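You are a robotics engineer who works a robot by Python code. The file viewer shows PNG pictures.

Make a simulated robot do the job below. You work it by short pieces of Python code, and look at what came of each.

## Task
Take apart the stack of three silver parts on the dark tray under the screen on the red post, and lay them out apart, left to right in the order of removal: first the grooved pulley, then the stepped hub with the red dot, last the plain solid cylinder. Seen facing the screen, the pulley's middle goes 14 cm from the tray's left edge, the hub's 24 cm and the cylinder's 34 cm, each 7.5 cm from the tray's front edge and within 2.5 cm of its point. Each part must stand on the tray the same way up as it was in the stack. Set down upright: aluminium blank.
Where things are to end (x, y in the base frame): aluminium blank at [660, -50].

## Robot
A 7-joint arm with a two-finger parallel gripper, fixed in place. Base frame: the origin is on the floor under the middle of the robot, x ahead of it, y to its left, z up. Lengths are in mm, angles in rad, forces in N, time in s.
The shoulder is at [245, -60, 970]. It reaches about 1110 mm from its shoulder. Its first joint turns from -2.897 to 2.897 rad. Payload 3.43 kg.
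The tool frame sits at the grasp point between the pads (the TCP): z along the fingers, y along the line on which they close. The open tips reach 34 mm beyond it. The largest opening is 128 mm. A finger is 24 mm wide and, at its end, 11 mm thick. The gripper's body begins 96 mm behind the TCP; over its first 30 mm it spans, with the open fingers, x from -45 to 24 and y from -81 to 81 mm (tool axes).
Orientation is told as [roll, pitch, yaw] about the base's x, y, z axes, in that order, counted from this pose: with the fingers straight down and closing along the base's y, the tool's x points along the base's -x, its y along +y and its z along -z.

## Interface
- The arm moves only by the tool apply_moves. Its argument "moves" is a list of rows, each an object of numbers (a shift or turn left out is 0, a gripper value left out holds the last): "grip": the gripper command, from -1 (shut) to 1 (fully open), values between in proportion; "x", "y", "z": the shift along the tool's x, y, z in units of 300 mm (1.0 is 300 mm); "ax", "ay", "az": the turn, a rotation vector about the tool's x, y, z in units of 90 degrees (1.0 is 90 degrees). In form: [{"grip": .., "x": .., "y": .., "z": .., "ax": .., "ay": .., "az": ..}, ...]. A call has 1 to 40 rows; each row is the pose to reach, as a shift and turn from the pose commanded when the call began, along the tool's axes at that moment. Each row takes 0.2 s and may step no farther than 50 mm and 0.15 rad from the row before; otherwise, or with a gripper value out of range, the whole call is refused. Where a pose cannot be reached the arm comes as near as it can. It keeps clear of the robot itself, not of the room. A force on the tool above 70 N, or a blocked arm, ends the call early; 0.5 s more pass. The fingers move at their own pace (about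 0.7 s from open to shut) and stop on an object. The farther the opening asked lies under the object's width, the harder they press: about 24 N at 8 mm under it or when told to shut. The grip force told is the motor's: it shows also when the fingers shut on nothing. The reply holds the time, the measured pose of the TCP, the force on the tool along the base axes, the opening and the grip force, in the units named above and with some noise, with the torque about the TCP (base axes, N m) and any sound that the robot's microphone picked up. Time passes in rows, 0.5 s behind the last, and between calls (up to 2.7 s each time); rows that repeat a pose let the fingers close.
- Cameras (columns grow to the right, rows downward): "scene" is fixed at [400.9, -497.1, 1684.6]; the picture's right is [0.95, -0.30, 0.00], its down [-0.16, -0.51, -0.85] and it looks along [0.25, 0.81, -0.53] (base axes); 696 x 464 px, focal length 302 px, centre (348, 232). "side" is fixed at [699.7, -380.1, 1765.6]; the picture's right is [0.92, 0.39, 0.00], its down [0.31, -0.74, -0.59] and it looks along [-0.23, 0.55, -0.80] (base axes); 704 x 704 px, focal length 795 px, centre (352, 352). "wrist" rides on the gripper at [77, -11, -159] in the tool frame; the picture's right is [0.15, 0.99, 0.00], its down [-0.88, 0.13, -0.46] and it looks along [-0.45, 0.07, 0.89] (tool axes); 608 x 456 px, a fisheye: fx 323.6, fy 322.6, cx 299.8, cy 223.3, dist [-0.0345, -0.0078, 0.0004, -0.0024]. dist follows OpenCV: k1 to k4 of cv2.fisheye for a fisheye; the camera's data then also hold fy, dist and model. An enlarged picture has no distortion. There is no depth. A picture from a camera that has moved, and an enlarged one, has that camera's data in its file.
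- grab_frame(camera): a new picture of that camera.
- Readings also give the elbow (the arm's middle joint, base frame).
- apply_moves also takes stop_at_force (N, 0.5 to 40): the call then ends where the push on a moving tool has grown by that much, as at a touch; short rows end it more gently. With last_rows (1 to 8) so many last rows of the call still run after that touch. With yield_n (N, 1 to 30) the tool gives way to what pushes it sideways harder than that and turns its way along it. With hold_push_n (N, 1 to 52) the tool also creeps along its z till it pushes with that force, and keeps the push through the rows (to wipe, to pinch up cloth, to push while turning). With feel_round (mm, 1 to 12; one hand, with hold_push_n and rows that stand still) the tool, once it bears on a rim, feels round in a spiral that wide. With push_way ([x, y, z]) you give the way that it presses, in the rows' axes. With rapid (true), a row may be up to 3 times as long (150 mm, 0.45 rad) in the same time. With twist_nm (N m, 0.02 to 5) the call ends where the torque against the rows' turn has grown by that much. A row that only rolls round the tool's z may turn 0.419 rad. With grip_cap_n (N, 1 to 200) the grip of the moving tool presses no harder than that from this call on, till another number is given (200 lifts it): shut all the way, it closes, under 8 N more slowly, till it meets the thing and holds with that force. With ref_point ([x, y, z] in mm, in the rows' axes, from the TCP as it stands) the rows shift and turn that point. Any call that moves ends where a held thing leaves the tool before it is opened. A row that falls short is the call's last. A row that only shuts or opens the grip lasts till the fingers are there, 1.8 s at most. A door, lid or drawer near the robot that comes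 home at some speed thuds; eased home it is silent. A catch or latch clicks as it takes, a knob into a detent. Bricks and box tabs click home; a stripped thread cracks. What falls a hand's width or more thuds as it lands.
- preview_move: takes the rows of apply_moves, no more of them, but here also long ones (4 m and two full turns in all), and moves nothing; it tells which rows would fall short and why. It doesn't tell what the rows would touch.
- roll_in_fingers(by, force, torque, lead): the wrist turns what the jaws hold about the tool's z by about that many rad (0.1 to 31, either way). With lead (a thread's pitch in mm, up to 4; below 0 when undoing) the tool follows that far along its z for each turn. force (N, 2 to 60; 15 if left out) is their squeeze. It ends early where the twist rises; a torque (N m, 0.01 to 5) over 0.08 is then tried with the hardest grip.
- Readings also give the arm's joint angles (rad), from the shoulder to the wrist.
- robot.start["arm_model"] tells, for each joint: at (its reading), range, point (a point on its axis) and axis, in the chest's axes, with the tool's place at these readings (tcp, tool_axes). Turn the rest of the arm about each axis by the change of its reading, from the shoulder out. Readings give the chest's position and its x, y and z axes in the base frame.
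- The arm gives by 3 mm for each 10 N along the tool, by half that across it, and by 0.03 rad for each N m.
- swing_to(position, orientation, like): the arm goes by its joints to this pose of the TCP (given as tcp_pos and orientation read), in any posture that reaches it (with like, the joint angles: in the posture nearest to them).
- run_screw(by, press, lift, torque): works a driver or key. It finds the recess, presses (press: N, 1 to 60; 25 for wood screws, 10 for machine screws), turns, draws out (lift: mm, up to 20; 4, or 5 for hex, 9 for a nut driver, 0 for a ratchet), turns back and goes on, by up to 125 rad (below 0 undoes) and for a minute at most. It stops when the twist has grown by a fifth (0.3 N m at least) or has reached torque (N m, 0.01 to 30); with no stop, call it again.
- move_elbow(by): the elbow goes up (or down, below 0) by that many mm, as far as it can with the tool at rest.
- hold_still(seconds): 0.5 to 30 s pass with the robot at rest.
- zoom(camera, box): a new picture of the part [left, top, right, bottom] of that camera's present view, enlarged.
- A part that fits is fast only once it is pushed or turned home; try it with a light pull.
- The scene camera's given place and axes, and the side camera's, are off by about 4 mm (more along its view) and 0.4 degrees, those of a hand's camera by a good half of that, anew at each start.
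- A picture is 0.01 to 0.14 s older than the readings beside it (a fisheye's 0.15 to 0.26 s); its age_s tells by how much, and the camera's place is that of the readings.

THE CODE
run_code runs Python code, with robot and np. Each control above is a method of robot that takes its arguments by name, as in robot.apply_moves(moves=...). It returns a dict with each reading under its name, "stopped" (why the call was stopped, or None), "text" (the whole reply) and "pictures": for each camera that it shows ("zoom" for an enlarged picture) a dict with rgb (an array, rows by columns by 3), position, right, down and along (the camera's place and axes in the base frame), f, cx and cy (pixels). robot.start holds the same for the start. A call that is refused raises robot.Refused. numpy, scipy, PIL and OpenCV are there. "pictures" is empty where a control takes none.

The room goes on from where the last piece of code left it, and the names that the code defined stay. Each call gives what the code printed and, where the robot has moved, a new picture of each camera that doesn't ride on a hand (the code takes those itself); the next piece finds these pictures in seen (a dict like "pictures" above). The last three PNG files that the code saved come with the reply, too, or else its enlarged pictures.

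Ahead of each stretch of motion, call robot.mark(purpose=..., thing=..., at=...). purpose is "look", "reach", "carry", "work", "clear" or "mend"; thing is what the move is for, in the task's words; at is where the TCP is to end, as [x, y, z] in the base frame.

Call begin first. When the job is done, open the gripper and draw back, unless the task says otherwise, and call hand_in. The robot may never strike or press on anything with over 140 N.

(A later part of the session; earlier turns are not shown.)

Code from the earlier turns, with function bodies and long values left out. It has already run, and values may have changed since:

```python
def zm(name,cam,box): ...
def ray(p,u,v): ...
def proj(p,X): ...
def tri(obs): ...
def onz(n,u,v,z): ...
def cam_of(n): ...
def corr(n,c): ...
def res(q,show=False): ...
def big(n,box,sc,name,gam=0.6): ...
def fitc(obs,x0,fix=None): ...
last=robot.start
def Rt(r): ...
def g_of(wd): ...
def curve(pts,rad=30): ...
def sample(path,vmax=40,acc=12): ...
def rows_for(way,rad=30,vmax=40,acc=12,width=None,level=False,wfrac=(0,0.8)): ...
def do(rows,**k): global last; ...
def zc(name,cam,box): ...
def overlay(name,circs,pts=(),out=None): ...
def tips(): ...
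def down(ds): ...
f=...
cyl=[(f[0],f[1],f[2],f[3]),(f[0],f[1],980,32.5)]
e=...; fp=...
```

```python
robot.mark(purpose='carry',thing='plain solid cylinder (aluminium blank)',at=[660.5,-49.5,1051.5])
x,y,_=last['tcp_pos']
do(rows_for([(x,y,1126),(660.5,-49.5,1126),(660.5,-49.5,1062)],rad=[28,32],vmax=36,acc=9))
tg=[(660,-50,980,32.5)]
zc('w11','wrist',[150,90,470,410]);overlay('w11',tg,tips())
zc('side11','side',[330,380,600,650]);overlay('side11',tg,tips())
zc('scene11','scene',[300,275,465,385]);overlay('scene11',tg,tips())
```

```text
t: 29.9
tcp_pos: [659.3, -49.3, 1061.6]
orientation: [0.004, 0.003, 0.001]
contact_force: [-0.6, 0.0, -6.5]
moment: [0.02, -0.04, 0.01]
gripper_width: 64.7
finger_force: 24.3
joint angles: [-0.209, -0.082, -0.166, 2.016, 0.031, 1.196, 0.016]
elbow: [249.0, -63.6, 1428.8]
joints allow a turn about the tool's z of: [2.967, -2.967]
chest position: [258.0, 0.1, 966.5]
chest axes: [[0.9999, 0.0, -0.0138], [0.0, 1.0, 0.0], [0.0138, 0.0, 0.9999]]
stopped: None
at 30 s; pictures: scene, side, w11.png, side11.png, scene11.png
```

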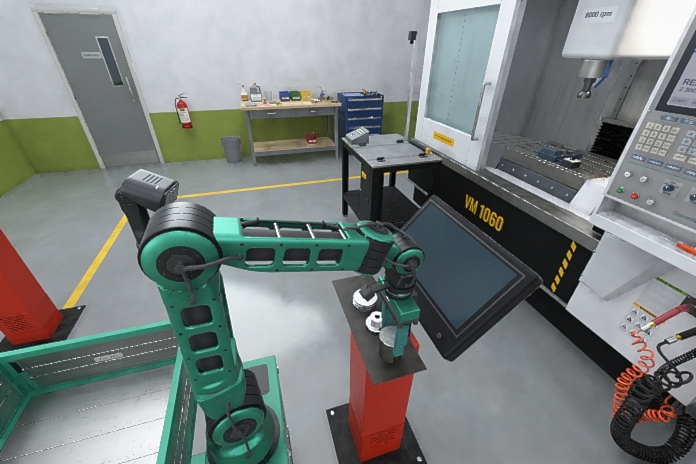

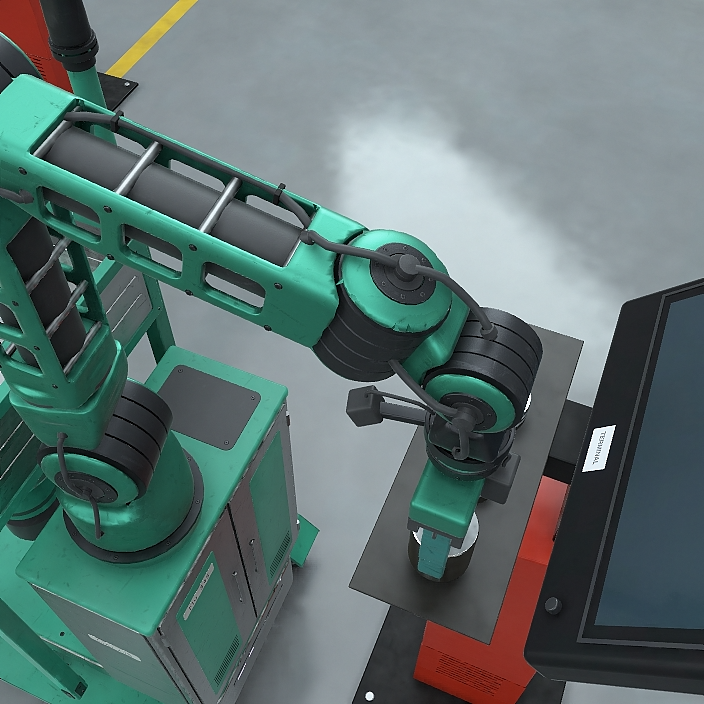

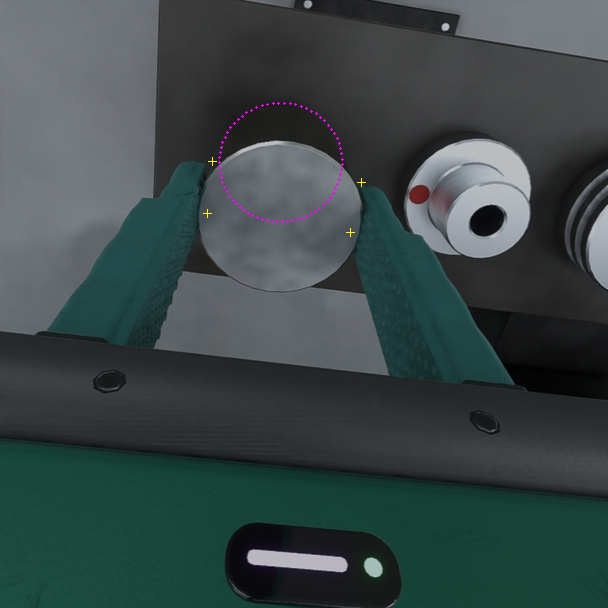

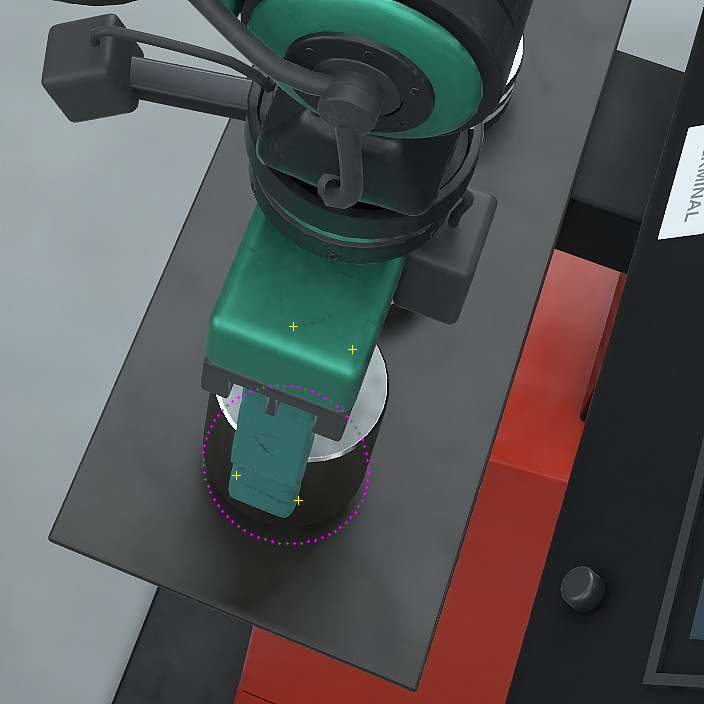

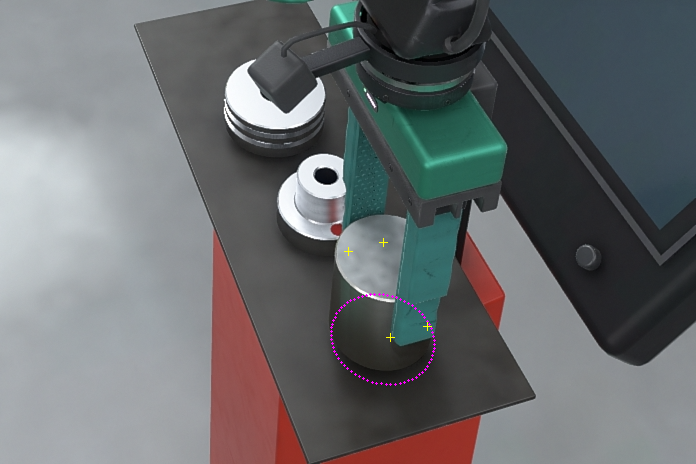

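```python
do(down([3,6,8,9.5,11,12.5,14,15.5,17]),stop_at_force=5.5)
```

```text
t: 31.9
tcp_pos: [658.8, -50.1, 1050.8]
orientation: [0.002, 0.001, 0.001]
contact_force: [-0.6, -1.5, -2.1]
moment: [-0.06, -0.02, -0.03]
gripper_width: 64.7
finger_force: 23.9
joint angles: [-0.208, -0.075, -0.168, 2.037, 0.028, 1.168, 0.017]
elbow: [253.7, -64.9, 1426.2]
joints allow a turn about the tool's z of: [2.967, -2.967]
chest position: [258.0, 0.0, 966.5]
chest axes: [[0.9999, 0.0, -0.0137], [0.0, 1.0, 0.0], [0.0137, 0.0, 0.9999]]
stopped in row 8: the force on the tool changed by as much as was asked; the commanded pose now lies on the row's line, as far along as the tool got
stopped: stopped in row 8: the force on the tool changed by as much as was asked; the commanded pose now lies on the row's line, as far along as the tool got
at 32 s; pictures: scene, side
```

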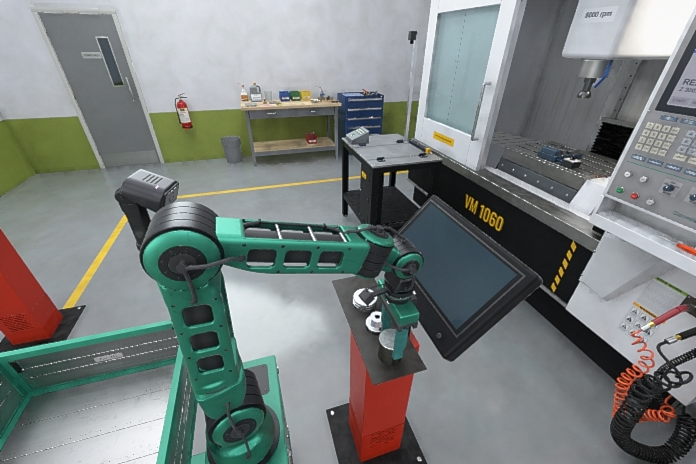

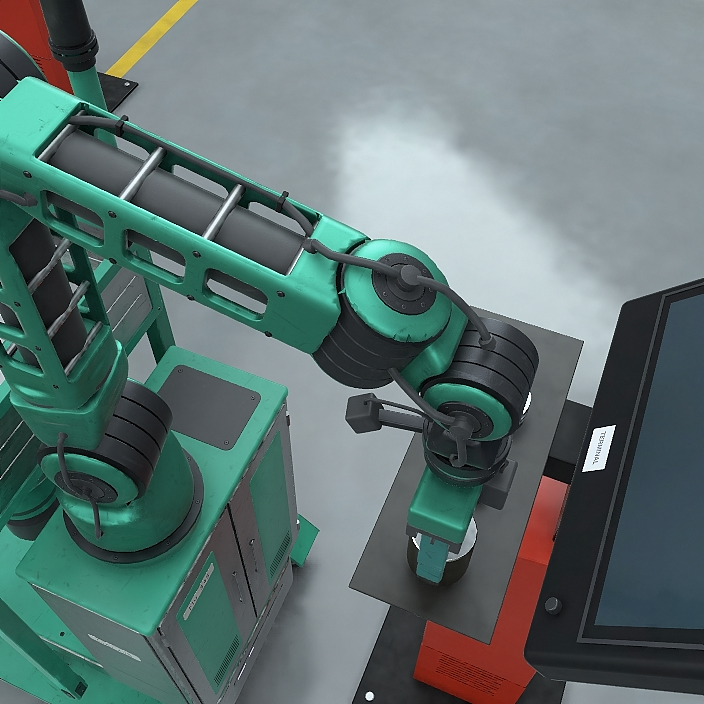

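```python
x,y,_=last['tcp_pos']
robot.mark(purpose='clear',thing='plain solid cylinder (aluminium blank)',at=[585,-50,1215])
rows=[dict(grip=g_of(95))]+rows_for([(x,y,1135),(585,-50,1215)],rad=40,vmax=38,acc=11,width=128,wfrac=(0.6,1))
print(robot.preview_move(moves=rows)['text'])
do(rows)
tg=[(660,150,1010,36.6),(660,50,1023,19),(660,-50,1045,31.3)]
zc('w12','wrist',[200,150,520,400]);overlay('w12',tg)
zc('side12','side',[300,295,660,655]);overlay('side12',tg)
zc('scene12','scene',[295,268,475,388]);overlay('scene12',tg)
```

```text
every row is in reach
t: 34.7
tcp_pos: [583.8, -48.9, 1216.3]
orientation: [0.004, -0.001, 0.001]
contact_force: [-0.2, -0.4, 0.3]
moment: [-0.01, -0.01, 0.0]
gripper_width: 127.7
finger_force: 0.0
joint angles: [-0.073, -0.271, 0.005, 1.806, 0.178, 1.592, -0.099]
elbow: [165.0, -66.7, 1419.8]
joints allow a turn about the tool's z of: [4.189, -4.189]
chest position: [257.9, 0.1, 966.6]
chest axes: [[0.9999, 0.0, -0.0137], [0.0, 1.0, 0.0], [0.0137, 0.0, 0.9999]]
stopped: None
at 35 s; pictures: scene, side, w12.png, side12.png, scene12.png
```

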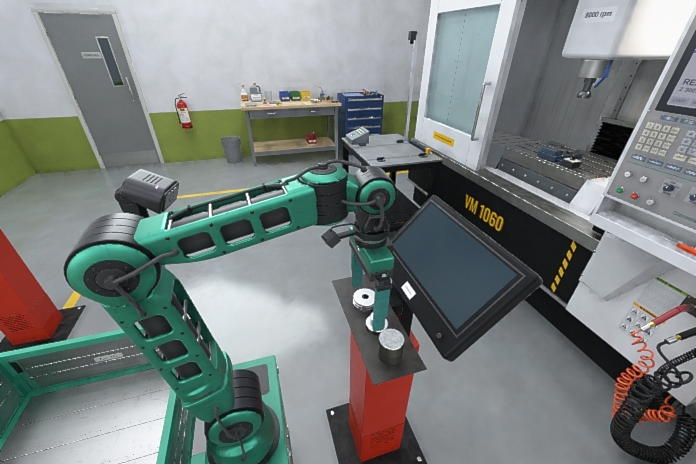

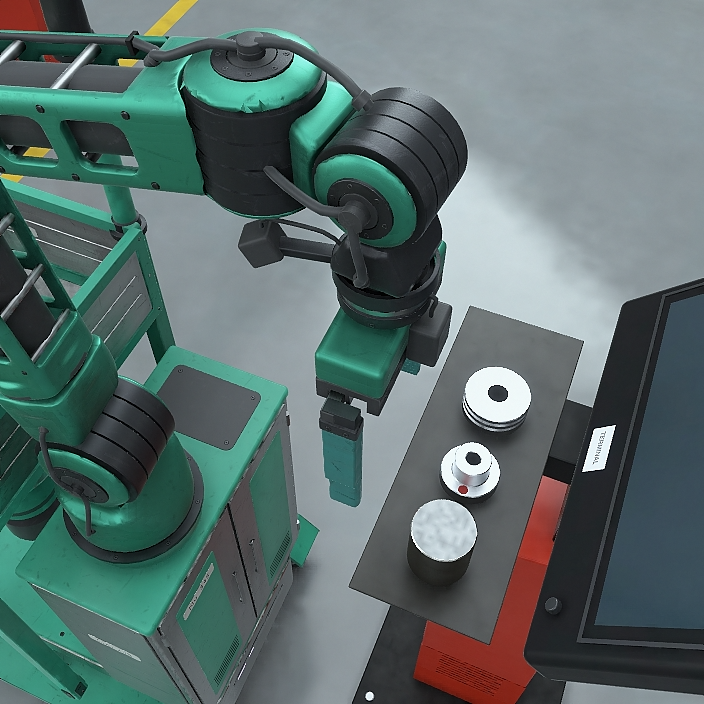

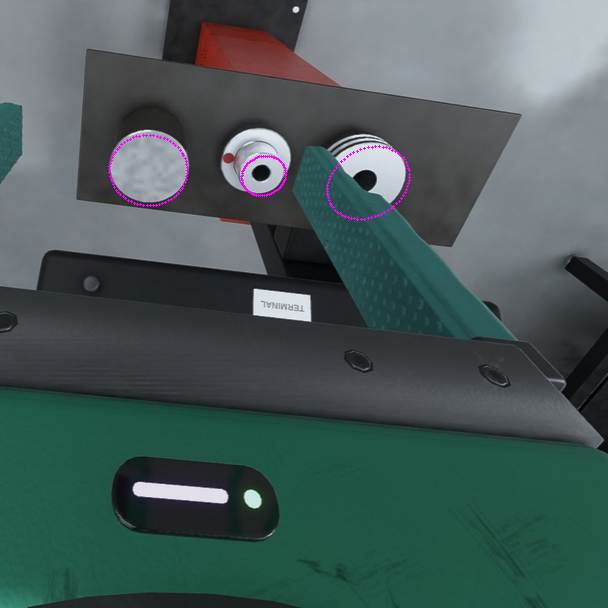

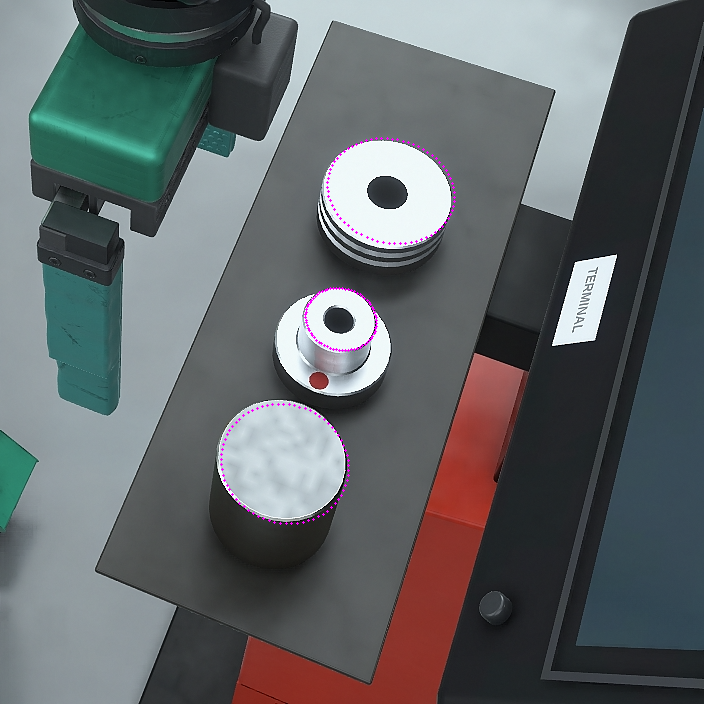

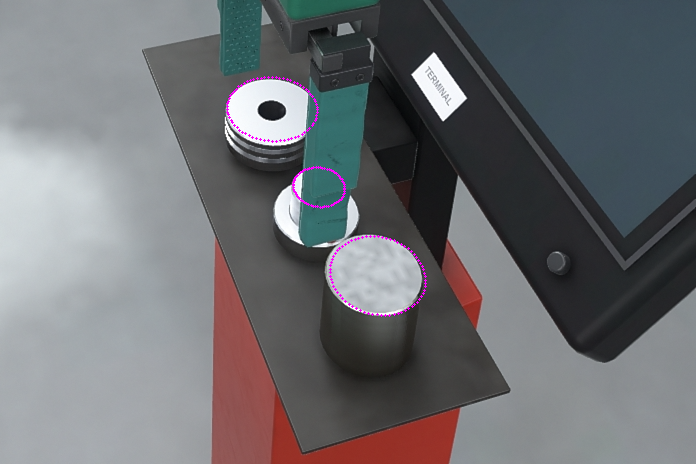

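```python
FL=onz('side12_c',332.5,21.5,979.5);FR=onz('side12_c',96,569.5,979.5)
e1=(FR-FL)/np.linalg.norm(FR-FL);e2=np.array([-e1[1],e1[0],0]);print(FL,FR)
for n,u,v,z in(('pulley',387,192,1010),('hub',339,319.5,1023),('cylinder',281.5,460,1045)):
    X=onz('side12_c',u,v,z);print(n,X.round(1),'from left',round((X-FL)@e1,1),'from front',round((X-FL)@e2,1))
```

```text
[585.593 283.775 979.5  ] [ 586.162 -113.84   979.5  ]
pulley [ 658.7  147.5 1010. ] from left 136.4 from front 72.9
hub [ 659.3   49.1 1023. ] from left 234.8 from front 73.4
cylinder [ 658.3  -49.6 1045. ] from left 333.4 from front 72.2
at 35 s; pictures: none, as the robot has not moved
```

Request:
hand_in()

```text
Handed in.
```

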